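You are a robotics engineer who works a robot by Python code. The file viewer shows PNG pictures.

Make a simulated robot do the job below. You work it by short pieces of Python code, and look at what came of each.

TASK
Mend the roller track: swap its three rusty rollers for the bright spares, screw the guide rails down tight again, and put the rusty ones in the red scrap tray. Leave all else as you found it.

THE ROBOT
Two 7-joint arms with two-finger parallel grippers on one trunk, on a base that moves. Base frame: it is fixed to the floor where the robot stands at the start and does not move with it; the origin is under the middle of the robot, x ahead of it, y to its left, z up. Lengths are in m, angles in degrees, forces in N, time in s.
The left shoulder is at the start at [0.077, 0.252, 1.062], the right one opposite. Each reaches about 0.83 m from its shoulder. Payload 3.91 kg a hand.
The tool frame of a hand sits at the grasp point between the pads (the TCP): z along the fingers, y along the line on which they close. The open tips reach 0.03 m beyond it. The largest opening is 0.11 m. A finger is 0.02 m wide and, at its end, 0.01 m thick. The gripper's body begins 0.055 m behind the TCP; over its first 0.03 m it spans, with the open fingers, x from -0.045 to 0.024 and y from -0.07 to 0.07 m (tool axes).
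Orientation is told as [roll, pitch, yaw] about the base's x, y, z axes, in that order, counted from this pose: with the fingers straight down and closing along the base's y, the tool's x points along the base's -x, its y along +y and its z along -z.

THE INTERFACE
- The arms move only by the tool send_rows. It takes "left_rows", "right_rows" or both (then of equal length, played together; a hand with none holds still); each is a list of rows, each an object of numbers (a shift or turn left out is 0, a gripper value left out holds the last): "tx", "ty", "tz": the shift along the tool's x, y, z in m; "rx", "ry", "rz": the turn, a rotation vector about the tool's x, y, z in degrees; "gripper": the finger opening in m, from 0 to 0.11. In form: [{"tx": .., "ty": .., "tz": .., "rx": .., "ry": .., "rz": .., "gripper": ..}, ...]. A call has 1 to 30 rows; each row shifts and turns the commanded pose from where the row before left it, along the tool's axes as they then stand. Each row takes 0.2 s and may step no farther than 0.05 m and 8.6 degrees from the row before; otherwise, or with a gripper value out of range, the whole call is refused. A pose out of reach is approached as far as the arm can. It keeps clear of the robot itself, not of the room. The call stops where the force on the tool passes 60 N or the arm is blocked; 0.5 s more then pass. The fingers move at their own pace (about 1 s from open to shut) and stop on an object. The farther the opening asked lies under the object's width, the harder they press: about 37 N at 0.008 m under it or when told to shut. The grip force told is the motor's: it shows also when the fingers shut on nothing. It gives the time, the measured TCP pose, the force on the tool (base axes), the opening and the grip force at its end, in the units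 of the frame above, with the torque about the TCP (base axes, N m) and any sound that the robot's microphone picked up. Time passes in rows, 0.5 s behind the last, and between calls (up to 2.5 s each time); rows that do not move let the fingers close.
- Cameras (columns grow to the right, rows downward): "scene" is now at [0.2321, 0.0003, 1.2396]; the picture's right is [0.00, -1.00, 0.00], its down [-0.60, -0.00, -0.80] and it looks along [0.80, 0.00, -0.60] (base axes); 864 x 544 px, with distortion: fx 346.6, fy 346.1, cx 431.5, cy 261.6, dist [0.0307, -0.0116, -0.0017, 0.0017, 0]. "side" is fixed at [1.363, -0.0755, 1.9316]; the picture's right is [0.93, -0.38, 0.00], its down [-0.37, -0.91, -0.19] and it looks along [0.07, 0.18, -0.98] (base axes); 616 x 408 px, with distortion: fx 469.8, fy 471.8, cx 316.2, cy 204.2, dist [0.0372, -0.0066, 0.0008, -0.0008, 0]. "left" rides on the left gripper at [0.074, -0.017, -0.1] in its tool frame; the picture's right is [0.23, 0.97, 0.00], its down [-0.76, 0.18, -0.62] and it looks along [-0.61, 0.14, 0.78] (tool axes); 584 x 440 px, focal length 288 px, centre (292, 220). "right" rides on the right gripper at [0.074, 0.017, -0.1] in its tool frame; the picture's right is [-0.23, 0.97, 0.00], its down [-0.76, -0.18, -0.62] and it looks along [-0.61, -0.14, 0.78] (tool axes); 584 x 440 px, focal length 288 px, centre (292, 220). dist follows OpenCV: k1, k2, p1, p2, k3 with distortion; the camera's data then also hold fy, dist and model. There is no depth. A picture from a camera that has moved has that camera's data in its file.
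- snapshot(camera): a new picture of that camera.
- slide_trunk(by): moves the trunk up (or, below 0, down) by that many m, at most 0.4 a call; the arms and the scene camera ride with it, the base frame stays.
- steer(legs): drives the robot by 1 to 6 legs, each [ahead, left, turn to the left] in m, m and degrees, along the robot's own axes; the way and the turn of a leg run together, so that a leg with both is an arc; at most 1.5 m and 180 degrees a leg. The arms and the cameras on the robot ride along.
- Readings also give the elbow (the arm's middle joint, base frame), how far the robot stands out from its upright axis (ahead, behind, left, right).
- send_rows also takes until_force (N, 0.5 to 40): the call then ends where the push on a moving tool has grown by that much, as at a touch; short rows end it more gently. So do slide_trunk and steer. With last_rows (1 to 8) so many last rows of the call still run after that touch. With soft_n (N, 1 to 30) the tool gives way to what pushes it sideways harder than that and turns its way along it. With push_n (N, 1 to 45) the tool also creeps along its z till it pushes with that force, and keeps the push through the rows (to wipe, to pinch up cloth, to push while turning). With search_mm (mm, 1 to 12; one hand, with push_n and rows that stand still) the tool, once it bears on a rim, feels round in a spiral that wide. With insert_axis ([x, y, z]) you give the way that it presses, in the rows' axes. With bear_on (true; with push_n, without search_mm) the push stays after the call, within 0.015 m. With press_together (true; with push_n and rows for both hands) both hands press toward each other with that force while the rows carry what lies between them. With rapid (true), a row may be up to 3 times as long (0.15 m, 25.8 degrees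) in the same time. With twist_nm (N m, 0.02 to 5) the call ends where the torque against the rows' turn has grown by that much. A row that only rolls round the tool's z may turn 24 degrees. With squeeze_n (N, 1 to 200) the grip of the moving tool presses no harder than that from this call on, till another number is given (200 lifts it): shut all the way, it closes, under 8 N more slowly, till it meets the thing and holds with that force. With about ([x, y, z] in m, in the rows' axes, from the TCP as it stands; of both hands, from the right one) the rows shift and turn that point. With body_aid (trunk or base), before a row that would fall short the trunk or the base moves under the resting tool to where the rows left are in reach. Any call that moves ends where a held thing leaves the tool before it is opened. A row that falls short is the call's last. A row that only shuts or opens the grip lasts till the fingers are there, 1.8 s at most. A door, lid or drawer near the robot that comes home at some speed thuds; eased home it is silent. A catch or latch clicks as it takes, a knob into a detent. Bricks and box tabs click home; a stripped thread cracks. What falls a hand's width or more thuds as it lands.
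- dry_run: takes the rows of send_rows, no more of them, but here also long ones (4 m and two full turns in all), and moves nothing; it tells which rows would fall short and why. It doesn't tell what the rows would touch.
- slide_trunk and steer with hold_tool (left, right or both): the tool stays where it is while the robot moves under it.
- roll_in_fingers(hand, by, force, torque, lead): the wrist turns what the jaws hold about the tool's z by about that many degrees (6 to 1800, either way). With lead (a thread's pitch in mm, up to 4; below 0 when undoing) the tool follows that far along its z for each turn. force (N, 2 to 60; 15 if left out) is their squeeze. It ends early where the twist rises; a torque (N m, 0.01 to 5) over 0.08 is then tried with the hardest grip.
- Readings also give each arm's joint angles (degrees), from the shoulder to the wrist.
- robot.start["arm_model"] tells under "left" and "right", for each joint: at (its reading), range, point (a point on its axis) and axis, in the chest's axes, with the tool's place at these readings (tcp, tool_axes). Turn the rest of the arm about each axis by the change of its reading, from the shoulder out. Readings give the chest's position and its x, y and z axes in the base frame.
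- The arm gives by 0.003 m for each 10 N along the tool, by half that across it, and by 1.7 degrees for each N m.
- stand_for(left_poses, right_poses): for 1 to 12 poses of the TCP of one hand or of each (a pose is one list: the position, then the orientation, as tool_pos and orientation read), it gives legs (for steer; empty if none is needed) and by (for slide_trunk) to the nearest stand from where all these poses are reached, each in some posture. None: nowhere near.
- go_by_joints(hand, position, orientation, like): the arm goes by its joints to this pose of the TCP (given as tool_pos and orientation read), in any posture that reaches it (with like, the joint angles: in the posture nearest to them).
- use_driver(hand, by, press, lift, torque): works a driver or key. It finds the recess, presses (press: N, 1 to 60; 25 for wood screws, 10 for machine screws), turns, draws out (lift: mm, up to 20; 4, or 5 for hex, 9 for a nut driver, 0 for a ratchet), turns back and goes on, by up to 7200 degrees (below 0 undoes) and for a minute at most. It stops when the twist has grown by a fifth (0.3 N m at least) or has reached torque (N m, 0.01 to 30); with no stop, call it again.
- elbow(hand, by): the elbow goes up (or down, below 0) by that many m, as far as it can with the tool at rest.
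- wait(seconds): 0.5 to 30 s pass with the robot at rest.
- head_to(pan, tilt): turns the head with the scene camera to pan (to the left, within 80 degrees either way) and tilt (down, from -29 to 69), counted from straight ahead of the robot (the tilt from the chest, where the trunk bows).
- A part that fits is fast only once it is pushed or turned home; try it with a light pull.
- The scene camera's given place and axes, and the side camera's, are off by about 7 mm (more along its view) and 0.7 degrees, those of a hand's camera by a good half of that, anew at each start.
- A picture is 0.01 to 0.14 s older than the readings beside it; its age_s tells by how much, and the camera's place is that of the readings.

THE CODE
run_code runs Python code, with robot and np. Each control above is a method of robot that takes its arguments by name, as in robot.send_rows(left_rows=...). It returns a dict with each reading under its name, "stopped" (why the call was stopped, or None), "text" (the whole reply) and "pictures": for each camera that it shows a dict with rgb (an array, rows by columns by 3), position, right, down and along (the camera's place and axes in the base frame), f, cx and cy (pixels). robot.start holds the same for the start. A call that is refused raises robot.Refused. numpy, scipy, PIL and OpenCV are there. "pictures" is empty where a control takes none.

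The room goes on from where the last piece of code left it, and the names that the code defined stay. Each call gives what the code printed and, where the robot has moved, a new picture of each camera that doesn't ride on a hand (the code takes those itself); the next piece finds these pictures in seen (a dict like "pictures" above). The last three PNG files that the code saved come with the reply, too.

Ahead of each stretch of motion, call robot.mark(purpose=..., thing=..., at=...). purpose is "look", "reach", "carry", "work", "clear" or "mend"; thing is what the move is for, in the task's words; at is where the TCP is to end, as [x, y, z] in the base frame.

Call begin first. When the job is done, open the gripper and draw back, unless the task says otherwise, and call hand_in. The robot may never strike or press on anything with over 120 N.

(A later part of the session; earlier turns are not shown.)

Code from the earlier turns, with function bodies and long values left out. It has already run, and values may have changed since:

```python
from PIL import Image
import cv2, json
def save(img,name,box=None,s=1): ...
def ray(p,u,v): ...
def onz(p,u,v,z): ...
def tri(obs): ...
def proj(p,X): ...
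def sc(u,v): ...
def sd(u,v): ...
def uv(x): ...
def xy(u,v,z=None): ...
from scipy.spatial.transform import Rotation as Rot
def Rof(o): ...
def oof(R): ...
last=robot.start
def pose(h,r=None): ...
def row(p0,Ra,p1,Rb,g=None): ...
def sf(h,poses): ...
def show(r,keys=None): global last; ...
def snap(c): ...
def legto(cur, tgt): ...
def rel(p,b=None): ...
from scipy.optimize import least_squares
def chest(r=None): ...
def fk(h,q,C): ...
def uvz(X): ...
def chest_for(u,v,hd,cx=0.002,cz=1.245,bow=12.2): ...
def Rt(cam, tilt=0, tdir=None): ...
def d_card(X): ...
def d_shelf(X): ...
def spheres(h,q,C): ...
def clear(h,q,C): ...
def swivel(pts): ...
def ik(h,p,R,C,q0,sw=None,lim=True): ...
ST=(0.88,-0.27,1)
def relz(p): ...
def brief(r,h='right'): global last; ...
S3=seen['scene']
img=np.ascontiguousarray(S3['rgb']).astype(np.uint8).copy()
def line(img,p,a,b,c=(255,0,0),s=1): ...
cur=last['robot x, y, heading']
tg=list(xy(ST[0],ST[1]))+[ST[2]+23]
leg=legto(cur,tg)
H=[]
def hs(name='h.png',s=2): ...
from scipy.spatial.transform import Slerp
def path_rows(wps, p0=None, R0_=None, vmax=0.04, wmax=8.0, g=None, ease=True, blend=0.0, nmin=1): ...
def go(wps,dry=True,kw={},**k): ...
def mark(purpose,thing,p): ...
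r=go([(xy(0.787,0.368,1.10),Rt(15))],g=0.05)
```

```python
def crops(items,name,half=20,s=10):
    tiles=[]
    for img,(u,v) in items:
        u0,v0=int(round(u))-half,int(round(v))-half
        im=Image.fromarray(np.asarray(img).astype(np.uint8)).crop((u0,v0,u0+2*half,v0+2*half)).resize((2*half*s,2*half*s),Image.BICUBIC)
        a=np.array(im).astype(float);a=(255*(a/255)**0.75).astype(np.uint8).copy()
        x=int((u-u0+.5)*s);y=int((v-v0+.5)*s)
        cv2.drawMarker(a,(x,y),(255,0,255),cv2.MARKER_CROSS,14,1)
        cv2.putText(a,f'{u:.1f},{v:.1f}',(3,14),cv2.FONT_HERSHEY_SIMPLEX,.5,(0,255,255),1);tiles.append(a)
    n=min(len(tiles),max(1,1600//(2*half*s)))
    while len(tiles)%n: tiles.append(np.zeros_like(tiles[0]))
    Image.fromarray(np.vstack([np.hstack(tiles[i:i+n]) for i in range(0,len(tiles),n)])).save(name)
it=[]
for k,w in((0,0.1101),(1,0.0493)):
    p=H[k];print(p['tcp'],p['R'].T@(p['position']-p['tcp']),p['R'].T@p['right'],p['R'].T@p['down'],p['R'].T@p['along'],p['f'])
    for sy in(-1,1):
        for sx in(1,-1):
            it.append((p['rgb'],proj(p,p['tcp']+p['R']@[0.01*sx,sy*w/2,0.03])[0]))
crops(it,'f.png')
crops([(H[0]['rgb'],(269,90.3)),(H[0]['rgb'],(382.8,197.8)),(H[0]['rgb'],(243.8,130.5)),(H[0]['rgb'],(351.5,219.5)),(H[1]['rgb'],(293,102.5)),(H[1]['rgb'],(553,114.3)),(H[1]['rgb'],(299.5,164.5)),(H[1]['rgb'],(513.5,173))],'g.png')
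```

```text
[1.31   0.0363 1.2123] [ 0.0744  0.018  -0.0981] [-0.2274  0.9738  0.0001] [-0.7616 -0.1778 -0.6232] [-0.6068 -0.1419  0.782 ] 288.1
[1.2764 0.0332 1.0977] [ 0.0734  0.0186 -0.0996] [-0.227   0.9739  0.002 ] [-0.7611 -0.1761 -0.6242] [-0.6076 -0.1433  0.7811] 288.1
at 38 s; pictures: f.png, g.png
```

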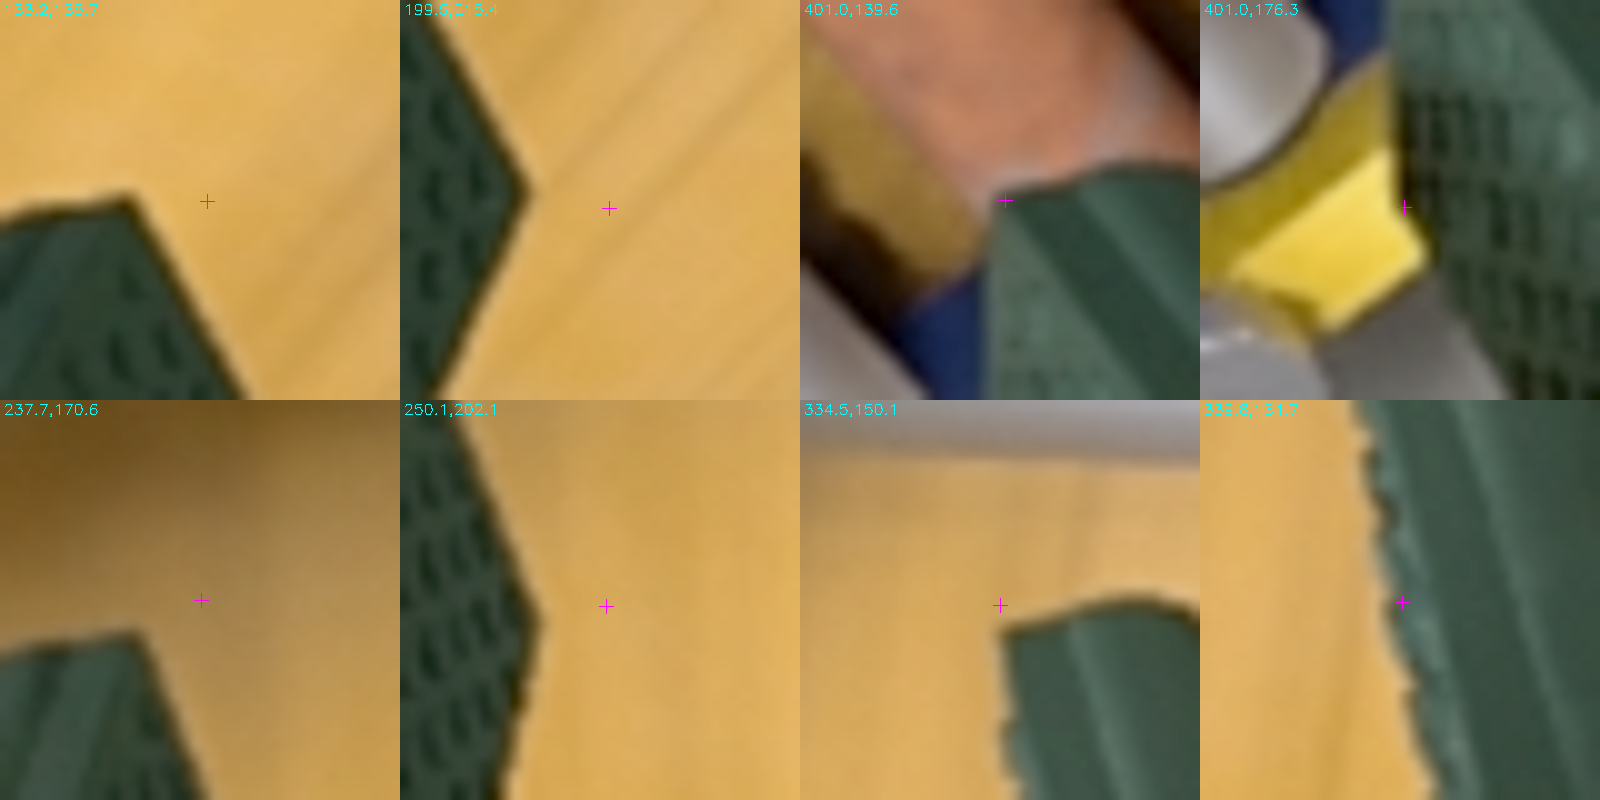

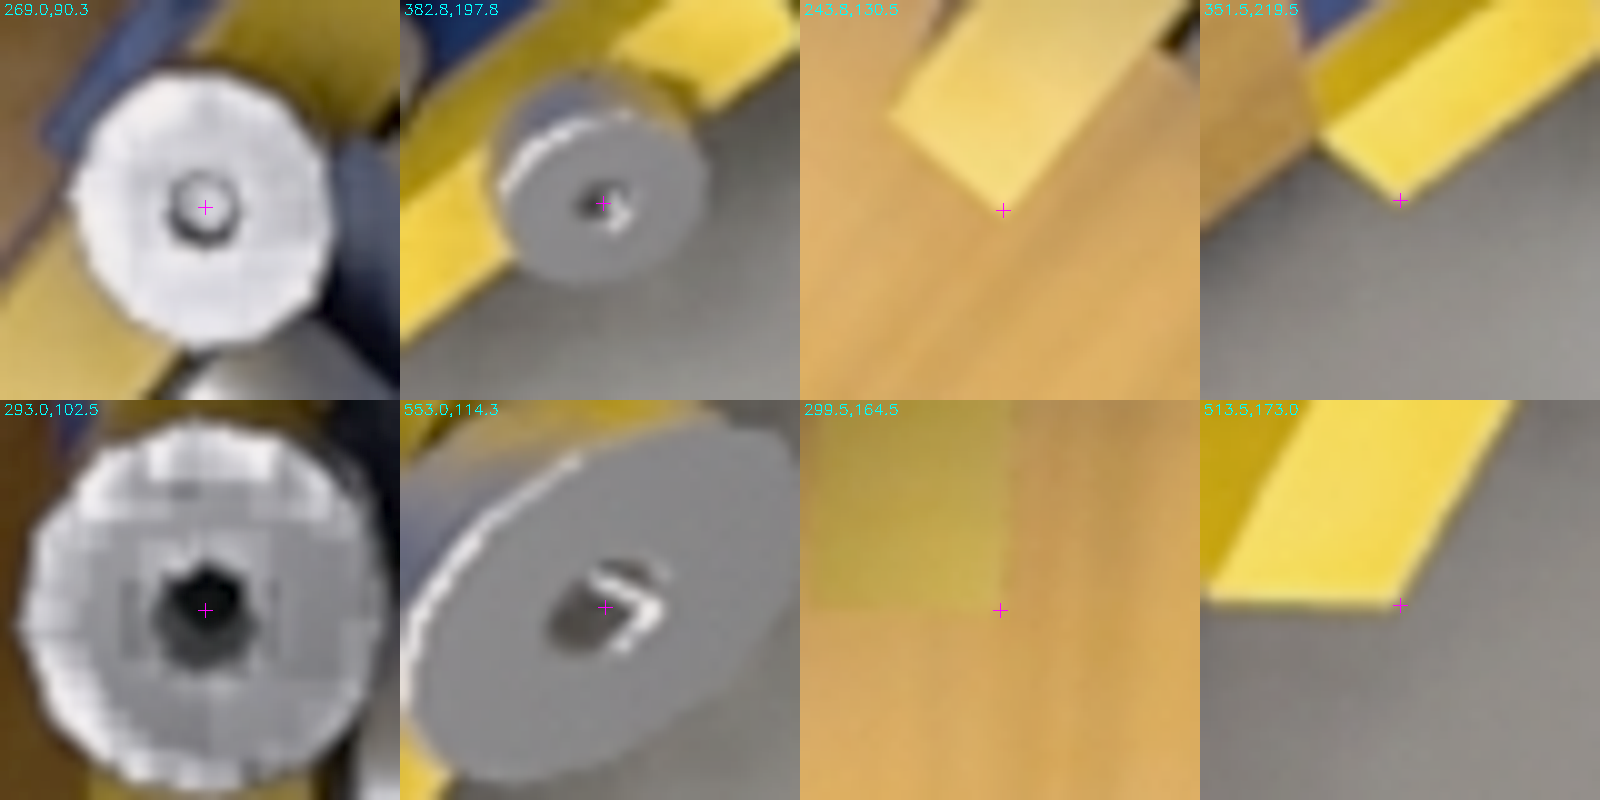

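```python
az=np.radians(13.13);el=np.radians(38.6)
c_al=np.array([-np.sin(el)*np.cos(az),-np.sin(el)*np.sin(az),np.cos(el)]);c_r=np.array([-np.sin(az),np.cos(az),0]);c_d=np.cross(c_al,c_r)
MR=np.stack([c_r,c_d,c_al],1);Mt=np.array([0.074,0.01726,-0.1]);print(MR.T)
def tcp_cam(p):
    Rc=np.stack([p['right'],p['down'],p['along']],1);u_,_,vt=np.linalg.svd(Rc);Rc=u_@vt
    R=Rc@MR.T;return np.array(p['position'])-R@Mt,R
for p in H: print(uvz(tcp_cam(p)[0]),uvz(p['tcp']),np.round(oof(tcp_cam(p)[1]),2))
print(robot.snapshot(camera='right').keys())
CAL=np.zeros(6)
def cam(p,cal=None,tool=False):
    cal=CAL if cal is None else cal
    t,R=(np.zeros(3),np.eye(3)) if tool else tcp_cam(p)
    Rc=R@Rot.from_rotvec(cal[3:]).as_matrix()@MR
    return dict(position=t+R@(Mt+cal[:3]),right=Rc[:,0],down=Rc[:,1],along=Rc[:,2],f=p['f'],cx=p['cx']-.5,cy=p['cy']-.5,rgb=p['rgb'])
FING=[(0.1101,-1,1,175.8,184.8),(0.1101,-1,-1,192.0,213.8),(0.1101,1,1,400.0,139.2),(0.1101,1,-1,399.9,175.6),(0.0493,-1,1,231.6,173.6),(0.0493,-1,-1,243.8,203.7),(0.0493,1,1,334.5,152.6)]
OBS={'NL':[(0,268.9,90.5),(1,292.9,103.0)],'NR':[(0,382.7,197.6),(1,553.2,114.4)],'nr_in':[(0,243.8,130.6),(1,299.5,164.6)],'nr_out':[(0,232.3,121.0),(1,281.0,164.0)],
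 'fr_out':[(0,351.6,219.7),(1,513.5,173.2)],'fr_in':[(0,343.6,213.0),(1,494.0,172.6)],'sup':[(0,144.5,79.7),(1,191.5,179.3)]}
def BA(verbose=True):
    global CAL,PT
    names=list(OBS)
    X0=[tri([(cam(H[k]),u,v) for k,u,v in OBS[n]])[0] for n in names]
    def f(x):
        cal=x[:6];e=list(cal[:3]/0.003)+list(cal[3:]/0.005)+[(x[6]-0.001)/0.002,(x[7]-0.01)/0.001,(x[8]-0.03)/0.0007]
        ct=cam(H[0],cal,True)
        for w,sy,sx,u,v in FING: e+=list((proj(ct,[sx*x[7],sy*(w/2+x[6]),x[8]])[0]-[u,v])/0.7)
        cs={}
        for i,n in enumerate(names):
            for k,u,v in OBS[n]:
                if k not in cs: cs[k]=cam(H[k],cal)
                e+=list((proj(cs[k],x[9+3*i:12+3*i])[0]-[u,v])/0.5)
        return e
    s=least_squares(f,np.r_[CAL,0.001,0.01,0.03,np.ravel(X0)],x_scale=0.001,loss='soft_l1')
    CAL=s.x[:6];PT={n:s.x[9+3*i:12+3*i] for i,n in enumerate(names)}
    sd_=np.sqrt(np.diag(np.linalg.inv(s.jac.T@s.jac)))
    if verbose:
        print('cal',CAL[:3]*1000,np.degrees(CAL[3:]),'sd',sd_[:3]*1000,np.degrees(sd_[3:6]),'finger',s.x[6:9],'rms',np.sqrt(np.mean(np.square(s.fun[9:]))),'max',np.abs(s.fun[9:]).max())
        for i,n in enumerate(names): print(n,uvz(PT[n])[0],(sd_[9+3*i:12+3*i]*1000).round(1))
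    return s
s=BA()
```

```text
[[-0.2272  0.9739  0.    ]
 [-0.7611 -0.1775 -0.6239]
 [-0.6076 -0.1417  0.7815]]
[[0.819  0.3785 1.2104]] [[0.8182 0.3785 1.2123]] [  -0.2     0.15 -101.62]
[[0.7857 0.3695 1.0973]] [[0.786  0.3682 1.0977]] [  -0.12    0.1  -141.89]
dict_keys(['stopped', 'text', 'taken', 'pictures'])
cal [-0.193   3.4408  2.8372] [ 0.5105 -0.1487 -0.2662] sd [0.9007 0.5485 1.1804] [0.1473 0.1953 0.1928] finger [0.0013 0.0097 0.0299] rms 0.22476384865047302 max 0.6438410399275085
NL [0.7849 0.372  0.9375] [2.  1.1 7.9]
NR [0.7835 0.6042 0.9334] [1.1 7.8 8.4]
nr_in [0.7172 0.3817 0.921 ] [3.1 1.7 7.3]
nr_out [0.718  0.3622 0.9226] [3.  1.2 6.7]
fr_out [0.7131 0.6175 0.9134] [1.9 8.5 8.8]
fr_in [0.7136 0.5951 0.9145] [2.1 8.2 9.1]
sup [0.6522 0.2378 0.8534] [3.9 1.3 6.3]
at 38 s; pictures: none, as the robot has not moved
```

```python
CMD=(xy(0.787,0.368,1.10),Rt(15))
def go(wps,dry=True,kw={},**k):
    global CMD
    rows=path_rows(wps,p0=CMD[0],R0_=CMD[1],**k)
    if dry:
        d=robot.dry_run(right_rows=rows[:30])['text']
        if not d.startswith('every row'): print('DRY:',d);return None
    for i in range(0,len(rows),30):
        r=robot.send_rows(right_rows=rows[i:i+30],**kw)
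        if r['stopped']: break
    brief(r)
    CMD=(np.array(wps[-1][0],float),wps[-1][1])
    if r['stopped']: sync()
    return r
def here():
    p=dict(robot.snapshot(camera='right')['pictures']['right']);return tcp_cam(p)
def sync():
    global CMD
    CMD=here();print('   synced',uvz(CMD[0])[0],np.round(oof(CMD[1]),2))
def hs(name='h.png',s=2):
    p=dict(robot.snapshot(camera='right')['pictures']['right'])
    p['tcp'],p['R']=tcp_cam(p);p['w']=last['right_width']
    H.append(p)
    if name: save(p['rgb'],name,s=s)
    print('H',len(H)-1,uvz(p['tcp'])[0],np.round(oof(p['R']),2));return p
sync()
r=go([(xy(0.785,0.371,1.01),Rt(-20))])
p=hs()
c=cam(p);crops([(p['rgb'],proj(c,PT[n])[0]) for n in PT if 0<proj(c,PT[n])[0][0]<584 and 0<proj(c,PT[n])[0][1]<440],'g.png',half=40,s=6)
```

```text
synced [0.7857 0.3695 1.0973] [  -0.12    0.1  -141.89]
t 39.9 stop None | uvz [0.7875 0.3699 1.0115] o [-0.2, 0.1, -176.8] F [0.3, -0.2, -0.8] M [-0.01, -0.01, 0.03] w 0.0493 0.0
   q [ 21.5 128.7 -59.1 112.7 -56.9  39.3 -16.5] sw -32 clr [0.086 0.367 0.195]
   >> right joints allow a turn about the tool's z of: [250.0, -160.0]
   >> stops so far: 1
H 2 [0.7869 0.3703 1.0114] [  -0.08    0.17 -176.81]
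at 40 s; pictures: scene, side, h.png, g.png
```

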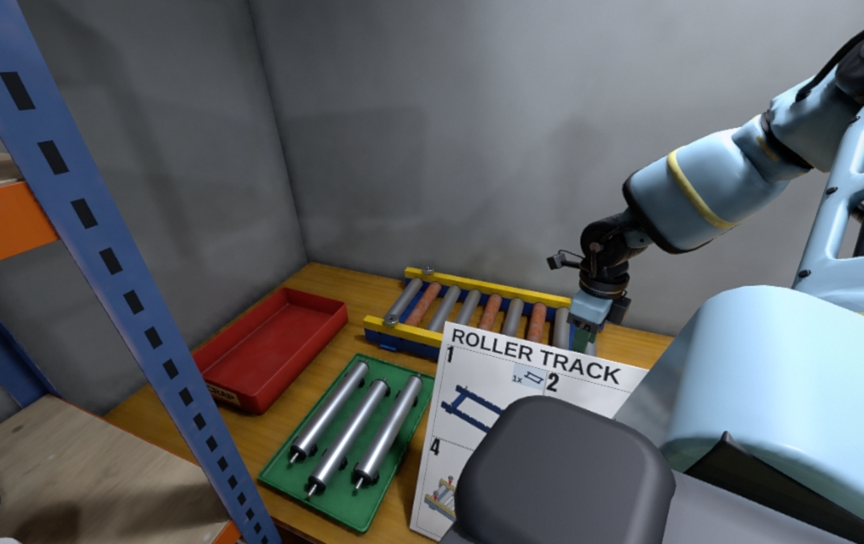

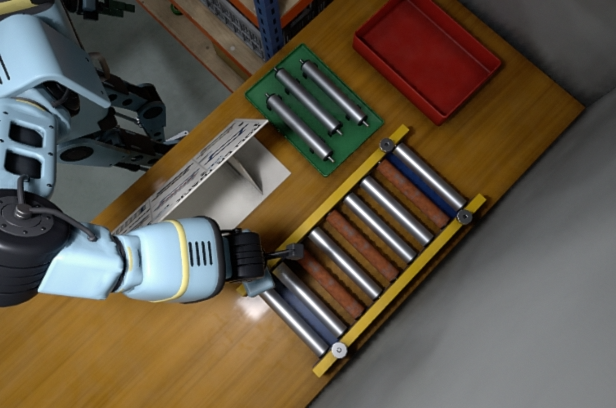

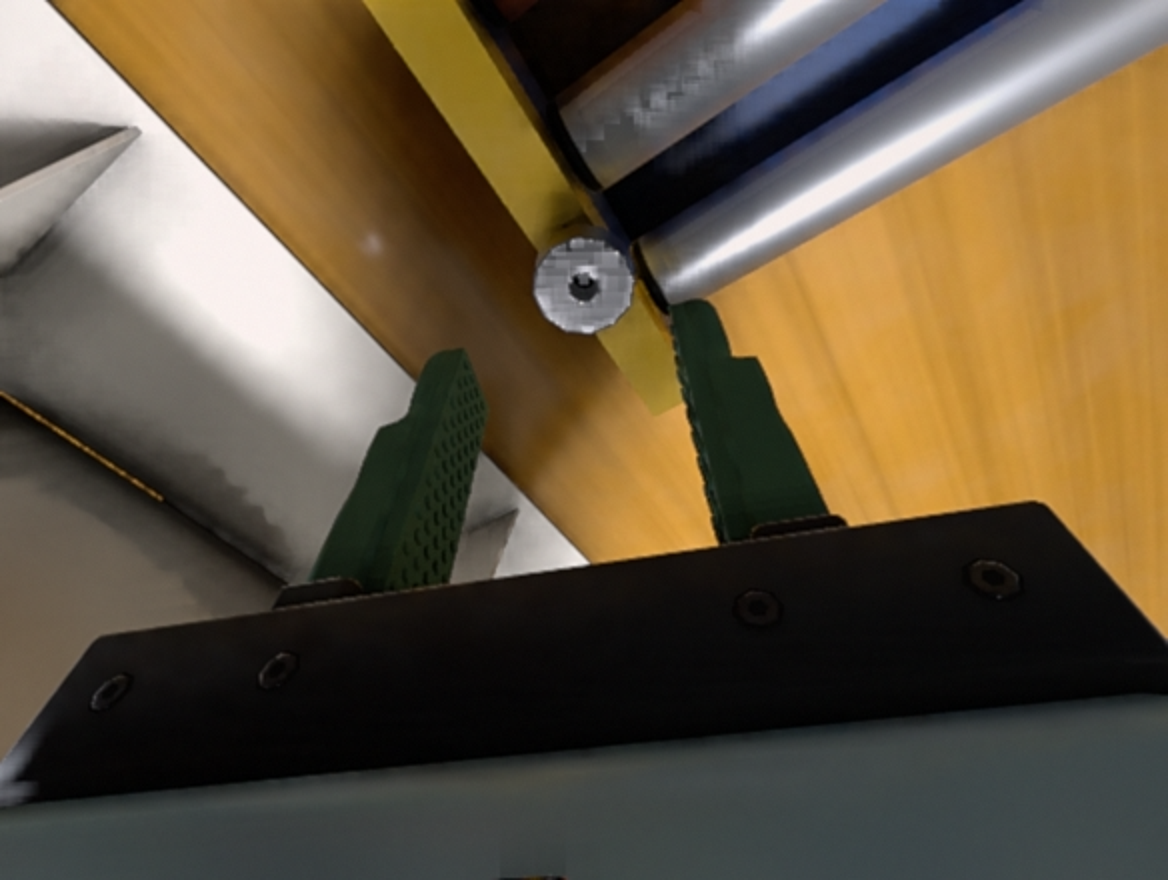

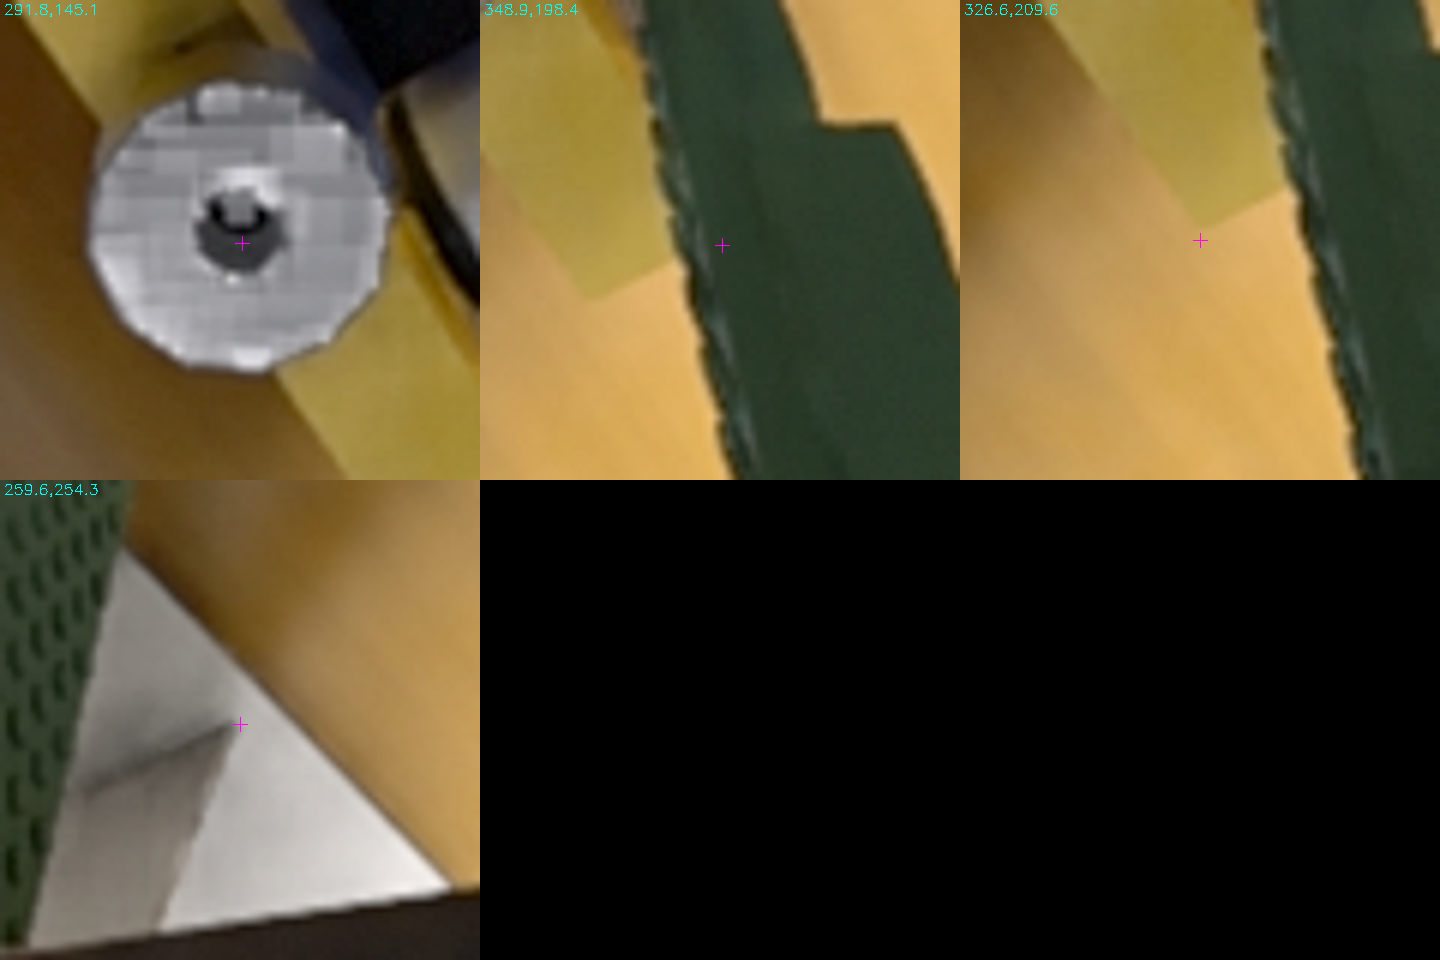

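```python
OBS['NL'].append((2,291.4,142.4));OBS['nr_out'].append((2,327.0,207.6));OBS['sup'].append((2,259.0,253.8))
s=BA()
c=cam(H[2]);z=PT['NL'][2]
print('nut dia',np.linalg.norm(onz(c,266.2,142.4,z)-onz(c,316.4,142.4,z)))
```

```text
cal [-0.3568  3.2118  2.3205] [ 0.4201  0.0097 -0.3193] sd [0.8394 0.515  1.1181] [0.1299 0.1583 0.1905] finger [0.0014 0.0097 0.0299] rms 0.4556546085434508 max 2.2583259467436108
NL [0.7851 0.3719 0.9336] [0.9 0.4 2.4]
NR [0.7861 0.599  0.9398] [1.1 6.7 7.3]
nr_in [0.7172 0.3818 0.9195] [3.1 1.8 7.4]
nr_out [0.7164 0.3622 0.9178] [1.4 0.5 2.5]
fr_out [0.7171 0.6125 0.9195] [1.6 7.6 7.9]
fr_in [0.7175 0.5906 0.9206] [1.8 7.4 8.3]
sup [0.652  0.2371 0.8512] [2.2 1.1 3.2]
nut dia 0.032266867499360016
at 40 s; pictures: none, as the robot has not moved
```

```python
# commanded pose, estimated from the readings so far
CMD=(xy(0.7871,0.3700,1.0112),Rof([-0.1,0.13,-176.8]))
mark('reach','near nut of the guide rail',xy(0.7851,0.3719,0.954))
r=go([(xy(0.7851,0.3719,0.954),Rt(-25))],g=0.046,vmax=0.025)
p=hs()
c=cam(p);crops([(p['rgb'],proj(c,PT[n])[0]) for n in ('NL','nr_out','nr_in')],'g.png',half=45,s=5)
```

```text
t 41.2 stop None | uvz [0.7857 0.3705 0.9531] o [0.4, 0.1, 177.6] F [-0.9, -1.4, -0.1] M [-0.01, -0.01, 0.0] w 0.0459 0.0
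   q [ 13.4 122.5 -58.2 110.5 -61.7  31.7  -7. ] sw -28 clr [0.098 0.367 0.188]
   >> right joints allow a turn about the tool's z of: [270.0, -170.0]
   >> stops so far: 1
H 3 [0.7857 0.371  0.9532] [  0.36   0.03 177.61]
at 41 s; pictures: scene, side, h.png, g.png
```

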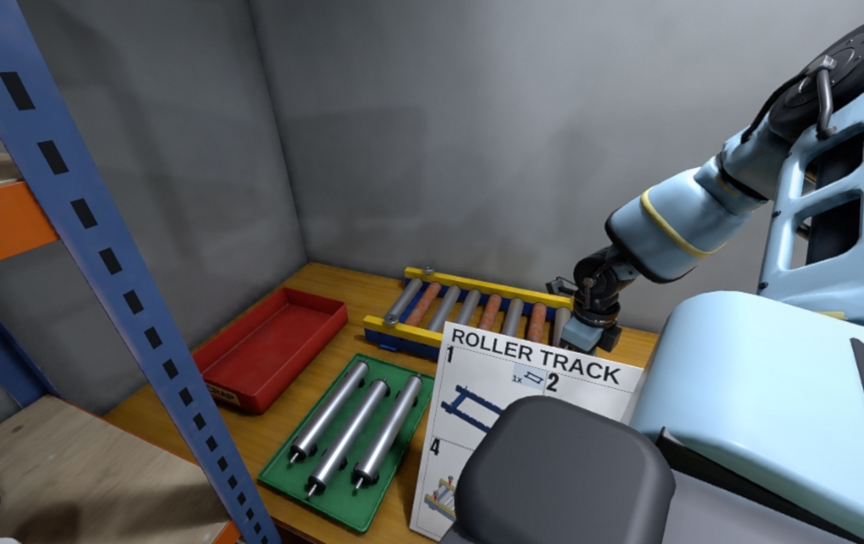

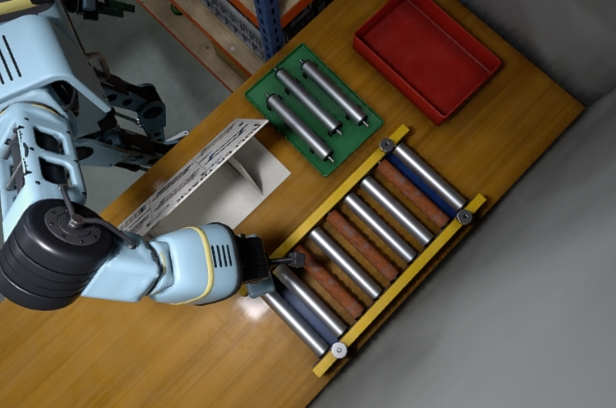

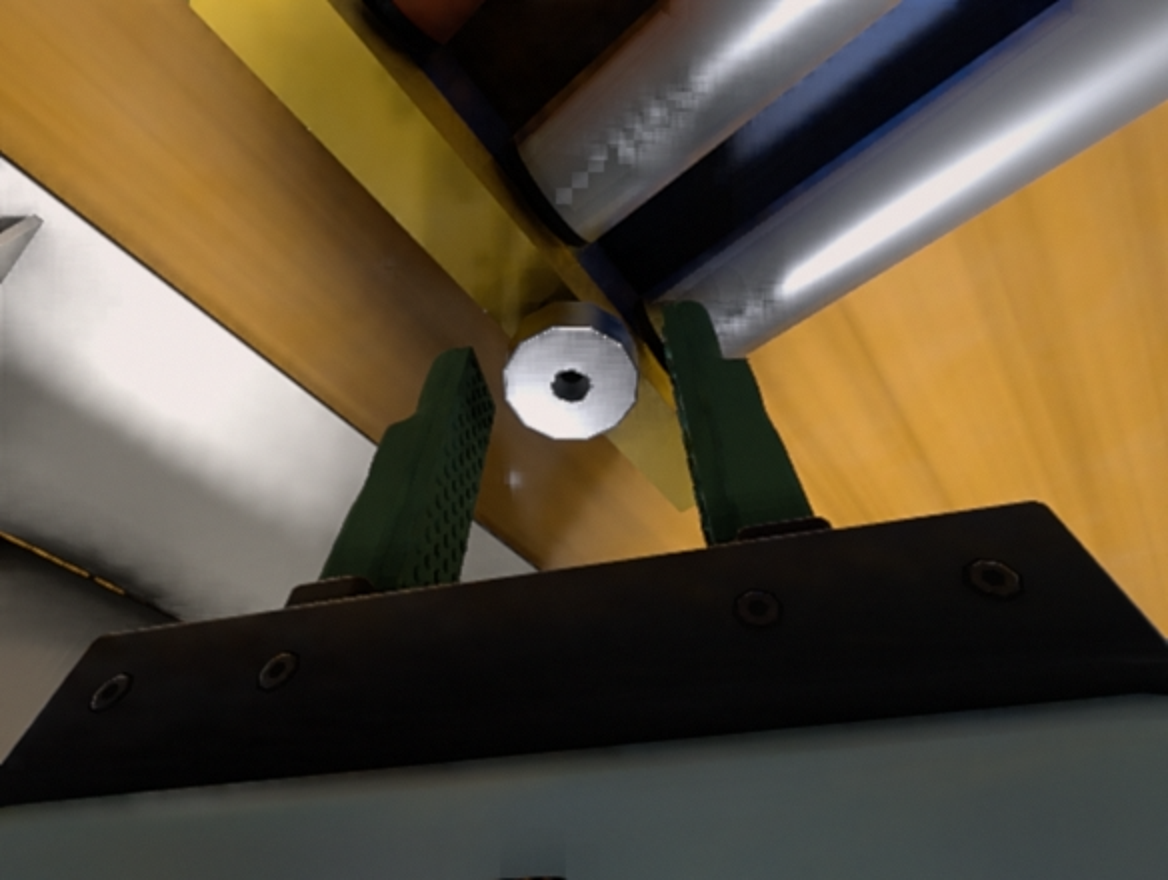

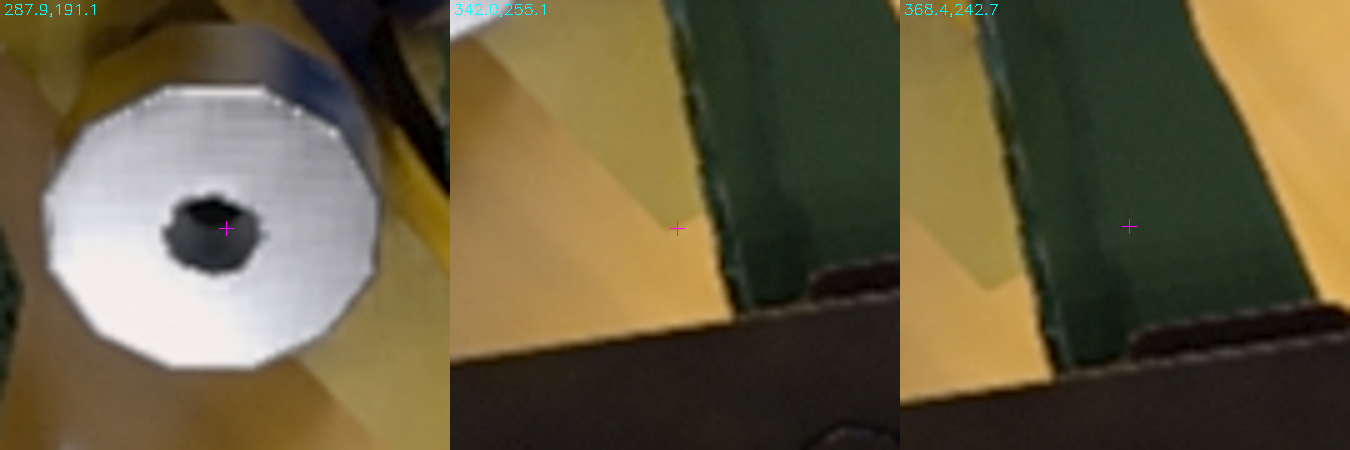

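```python
p=hs(None)
print(np.abs(H[4]['rgb'].astype(int)-H[3]['rgb']).mean())
def BA(verbose=True,sp=0.0005,sr=0.0012):
    global CAL,PT,DV
    names=list(OBS);ks=sorted({o[0] for n in names for o in OBS[n]});n3=9+3*len(names)
    X0=[tri([(cam(H[k]),u,v) for k,u,v in OBS[n]])[0] for n in names]
    def f(x):
        cal=x[:6];e=list(cal[:3]/0.003)+list(cal[3:]/0.005)+[(x[6]-0.001)/0.002,(x[7]-0.01)/0.001,(x[8]-0.03)/0.0007]
        ct=cam(H[0],cal,True)
        for w,sy,sx,u,v in FING: e+=list((proj(ct,[sx*x[7],sy*(w/2+x[6]),x[8]])[0]-[u,v])/0.7)
        cs={}
        for j,k in enumerate(ks):
            d=x[n3+6*j:n3+6*j+6];c=cam(H[k],cal);Q=Rot.from_rotvec(d[3:]).as_matrix();c['position']=c['position']+d[:3]
            for a in('right','down','along'): c[a]=Q@c[a]
            cs[k]=c;e+=list(d[:3]/sp)+list(d[3:]/sr)
        for i,n in enumerate(names):
            for k,u,v in OBS[n]: e+=list((proj(cs[k],x[9+3*i:12+3*i])[0]-[u,v])/0.5)
        return e
    s=least_squares(f,np.r_[CAL,0.001,0.01,0.03,np.ravel(X0),np.zeros(6*len(ks))],x_scale=0.001)
    CAL=s.x[:6];PT={n:s.x[9+3*i:12+3*i] for i,n in enumerate(names)};DV={k:s.x[n3+6*j:n3+6*j+6] for j,k in enumerate(ks)}
    sd_=np.sqrt(np.diag(np.linalg.inv(s.jac.T@s.jac)))
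    if verbose:
        print('cal',CAL[:3]*1000,np.degrees(CAL[3:]),'sd',sd_[:3]*1000,np.degrees(sd_[3:6]),'finger',s.x[6:9],'chi2',2*s.cost,'dof',len(s.fun)-len(s.x))
        for i,n in enumerate(names): print(n,uvz(PT[n])[0],(sd_[9+3*i:12+3*i]*1000).round(1))
        print({k:(d[:3]*1000).round(1).tolist() for k,d in DV.items()})
    return s
OBS['NL'].append((3,285.0,192.5));OBS['nr_out'].append((3,341.0,255.5))
OBS['sup2']=[(2,70.3,65.0),(3,20.5,107.8)]
s=BA()
c=cam(H[3],tool=True);zt=(H[3]['R'].T@(PT['NL']-H[3]['tcp']))[2]
print('nut in tool',onz(c,285.0,192.5,zt),'dia',np.linalg.norm(onz(c,251.2,192,zt)-onz(c,318.5,192,zt)))
crops([(H[4]['rgb'],(285.0,192.5)),(H[2]['rgb'],(70.3,65.0)),(H[3]['rgb'],(20.5,107.8))],'g.png',half=45,s=5)
```

```text
H 4 [0.7857 0.371  0.9532] [  0.36   0.03 177.61]
5.831182544624325
cal [-0.7949  2.4859  2.5322] [ 0.1731  0.0914 -0.373 ] sd [0.7999 0.5574 1.0964] [0.1689 0.1767 0.1653] finger [0.0013 0.0097 0.0299] chi2 16.339657095228684 dof 32
NL [0.7869 0.3724 0.9381] [0.9 0.4 1.9]
NR [0.7863 0.6017 0.9374] [1.2 7.1 8. ]
nr_in [0.7189 0.3823 0.9207] [3.  1.8 6.9]
nr_out [0.7187 0.3629 0.9206] [1.4 0.5 2. ]
fr_out [0.7173 0.6145 0.9178] [1.6 8.1 8.5]
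fr_in [0.7175 0.5927 0.9185] [1.8 7.8 8.8]
sup [0.6544 0.239  0.853 ] [2.3 1.2 3.3]
sup2 [0.9074 0.2354 0.8483] [0.9 3.4 4.1]
{0: [-0.0, -0.3, 0.0], 1: [0.5, 0.3, -0.1], 2: [0.1, 0.3, 0.2], 3: [-0.5, -0.3, -0.2]}
nut in tool [0.0021 0.0002 0.0151] dia 0.03124568317404935
at 41 s; pictures: g.png
```

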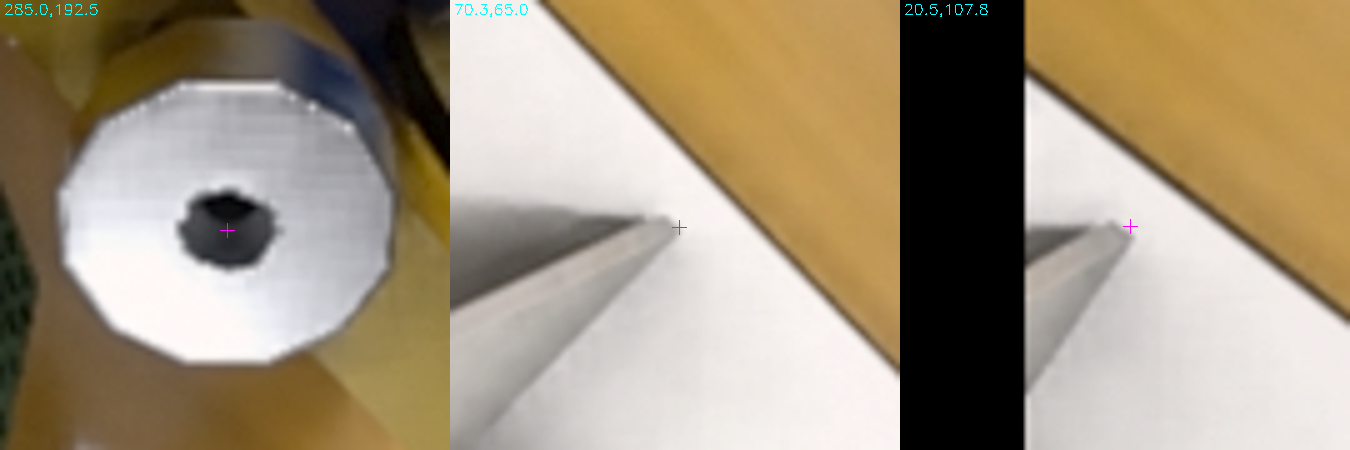

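```python
mark('work','near nut of the guide rail',xy(0.7865,0.3722,0.954))
r=robot.send_rows(right_rows=[dict(tx=0.0016,tz=-0.0008,gripper=0.036),dict(gripper=0.0)]);brief(r)
for i in range(4):
    r=robot.send_rows(right_rows=[dict(rz=-1.5)]);print(r['clock'],r['right_orientation'],r['right_moment'],r['right_ft_force'],r['right_width'],r['stopped'])
brief(r);p=hs()
```

```text
t 41.8 stop None | uvz [0.7855 0.3709 0.9531] o [0.4, 0.0, 177.6] F [-3.0, -1.3, 0.2] M [0.02, 0.07, 0.03] w 0.0304 37.7
   q [ 13.3 122.5 -58.  110.5 -61.8  31.9  -7. ] sw -28 clr [0.098 0.368 0.188]
   >> right joints allow a turn about the tool's z of: [270.0, -170.0]
   >> stops so far: 1
42.3 [0.3, -0.3, 179.2] [0.05, 0.02, 0.05] [-2.1, 0.3, 0.7] 0.0298 None
42.7 [0.4, -0.4, -179.1] [-0.01, 0.04, 0.07] [-2.1, 0.0, 0.5] 0.0295 None
43.6 [0.0, -0.1, -177.8] [0.05, -0.08, -0.07] [-0.7, 0.2, -2.7] 0.029 None
44.1 [0.0, 0.0, -176.4] [0.01, -0.02, -0.09] [-0.1, 1.7, -1.7] 0.029 None
t 44.1 stop None | uvz [0.7865 0.3717 0.9541] o [0.0, 0.0, -176.4] F [-0.1, 1.7, -1.7] M [0.01, -0.02, -0.09] w 0.029 37.7
   q [ 15.1 121.8 -58.6 110.1 -62.3  33.1 -12.9] sw -30 clr [0.1   0.367 0.193]
   >> right joints allow a turn about the tool's z of: [280.0, -160.0]
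   >> stops so far: 1
H 5 [0.7852 0.3722 0.9542] [   0.06   -0.07 -176.39]
at 44 s; pictures: scene, side, h.png
```

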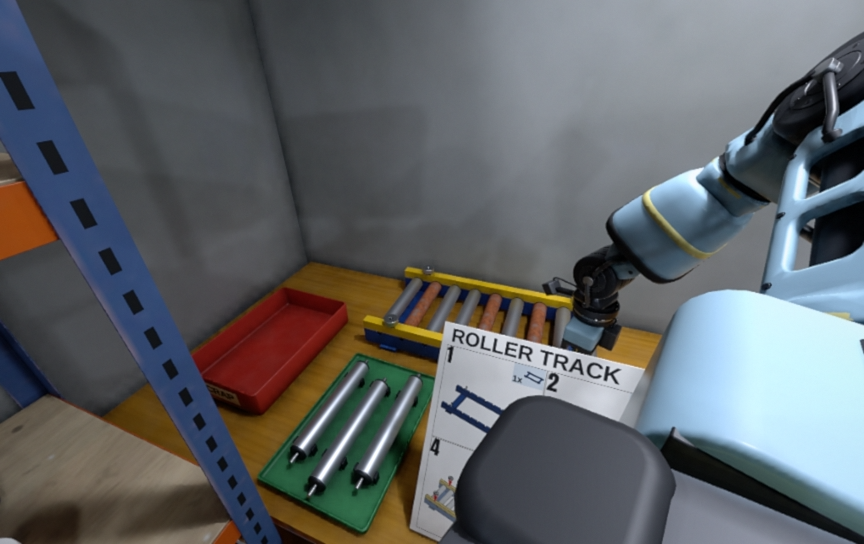

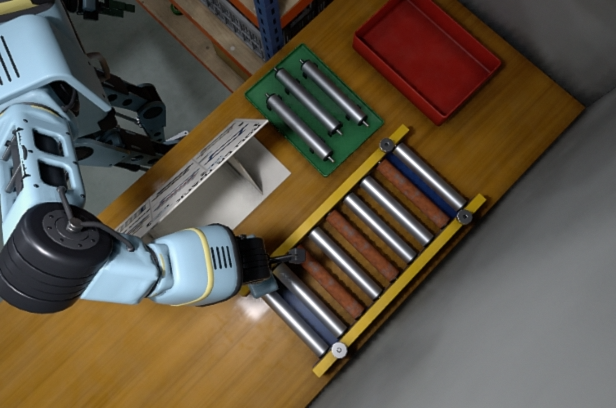

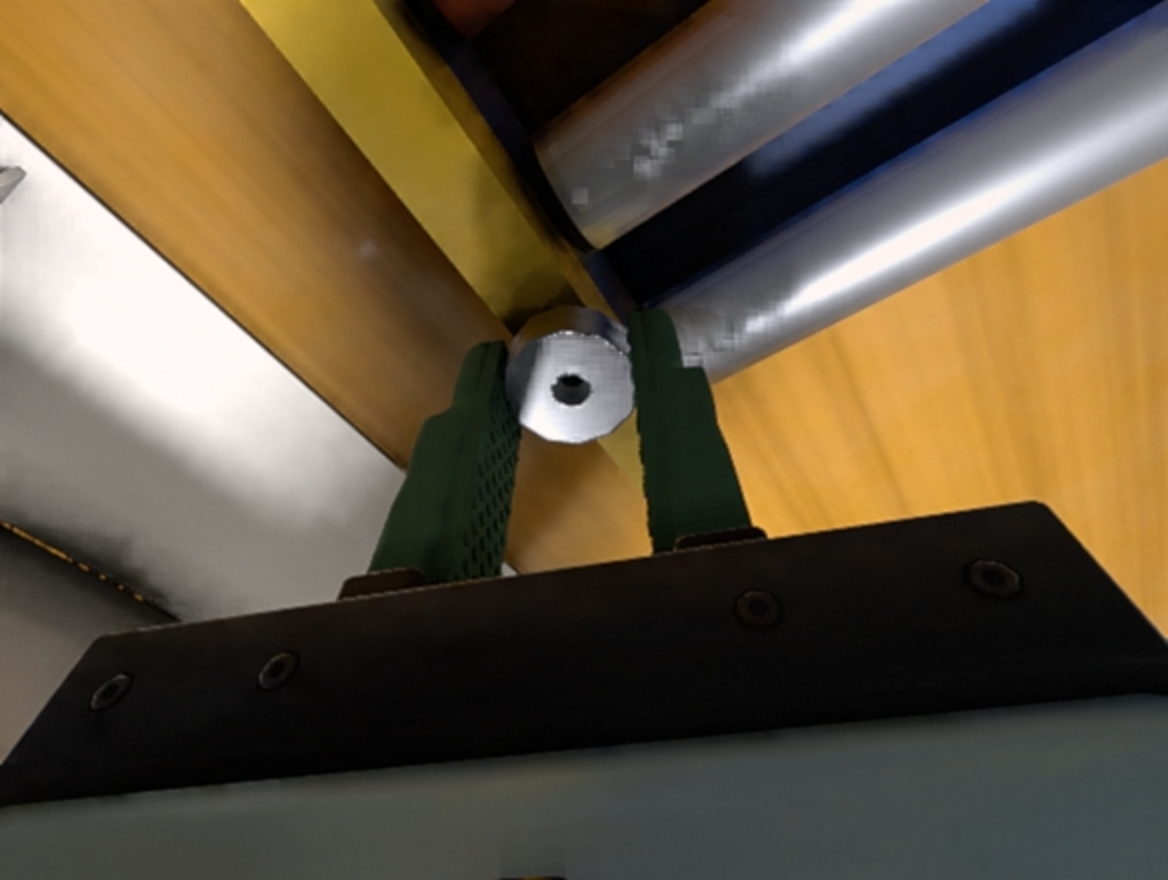

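```python
for d in (-4,-6,-10):
    r=robot.send_rows(right_rows=[dict(rz=d)]);print(r['clock'],r['right_orientation'],r['right_moment'],r['right_ft_force'],r['right_width'],r['stopped'])
brief(r);p=hs()
crops([(H[k]['rgb'],(285.0,192.5)) for k in (4,5,6)],'g.png',half=45,s=5)
```

```text
44.6 [0.0, -0.1, -172.2] [0.02, -0.04, -0.04] [-0.7, 1.6, -1.8] 0.029 None
45.1 [0.0, -0.1, -166.4] [0.0, -0.02, -0.04] [-1.1, 1.5, -2.9] 0.029 None
45.7 [0.0, -0.1, -156.1] [0.01, -0.04, -0.02] [-0.7, 0.8, -1.9] 0.029 None
t 45.7 stop None | uvz [0.7866 0.3718 0.9541] o [0.0, -0.1, -156.1] F [-0.7, 0.8, -1.9] M [0.01, -0.04, -0.02] w 0.029 36.7
   q [ 19.1 120.5 -60.2 110.  -65.6  35.5 -31.2] sw -33 clr [0.099 0.367 0.19 ]
   >> right joints allow a turn about the tool's z of: [300.0, -140.0]
   >> stops so far: 1
H 6 [0.786  0.3725 0.9535] [  -0.09   -0.18 -156.22]
at 46 s; pictures: scene, side, h.png, g.png
```

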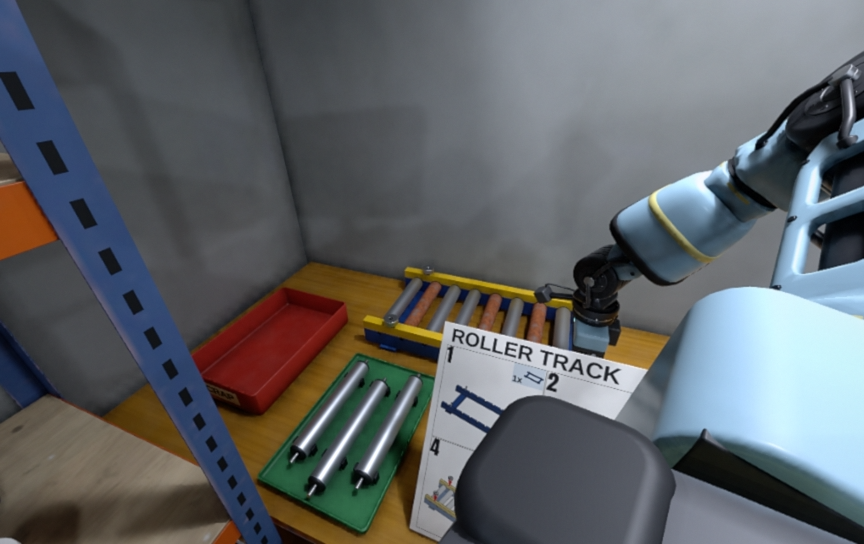

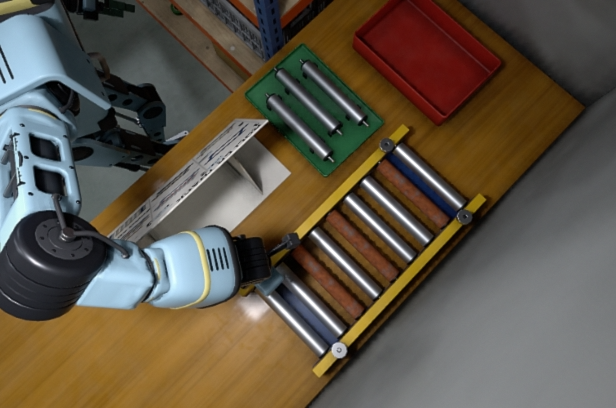

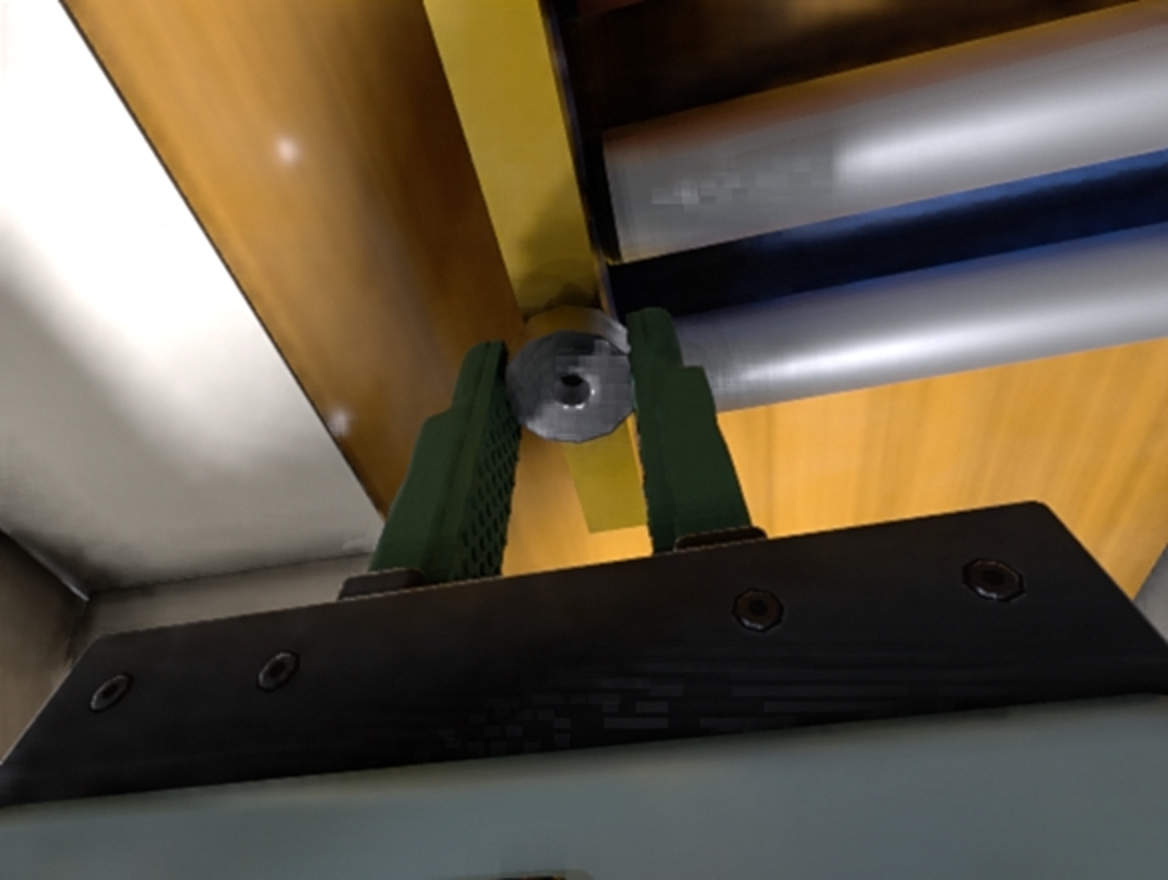

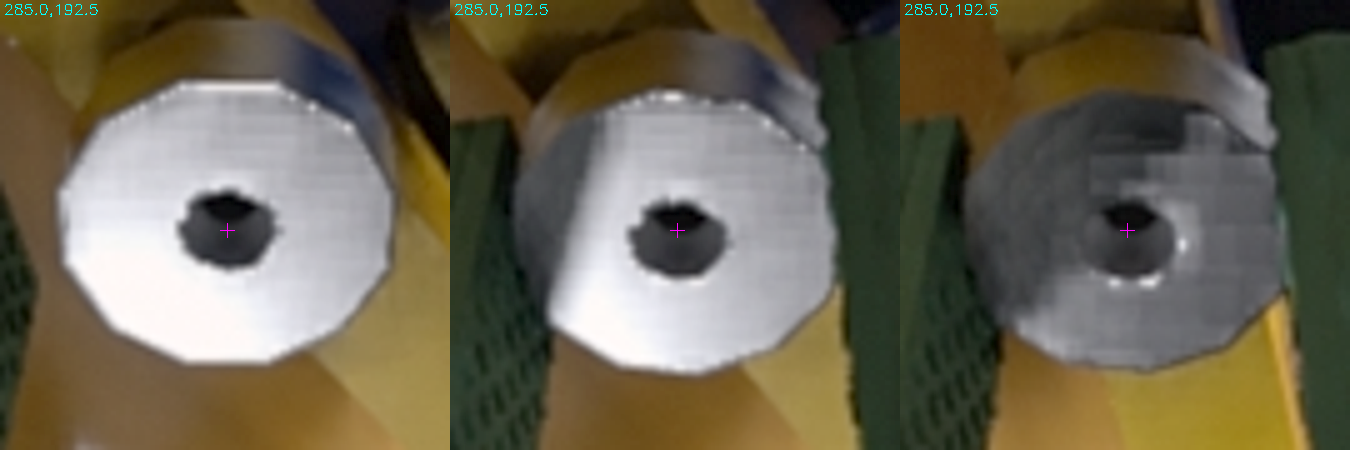

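```python
r=robot.roll_in_fingers(hand='right',by=-720,force=15,lead=-1.25);brief(r);p=hs()
crops([(H[k]['rgb'],(285.0,192.5)) for k in (6,7)],'g.png',half=55,s=6)
```

```text
t 106.0 stop None | uvz [0.7869 0.3715 0.9564] o [0.6, -0.4, -156.0] F [0.9, -0.8, 0.7] M [0.01, 0.03, 0.03] w 0.0452 0.0
   q [ 16.9 121.5 -59.  110.6 -65.4  34.4 -30.8] sw -31 clr [0.098 0.367 0.192]
   >> stops so far: 1
   >> fingers rolled: -720.0
   >> strokes: 6
H 7 [0.7875 0.3715 0.9548] [   0.61   -0.4  -156.02]
at 106 s; pictures: scene, side, h.png, g.png
```

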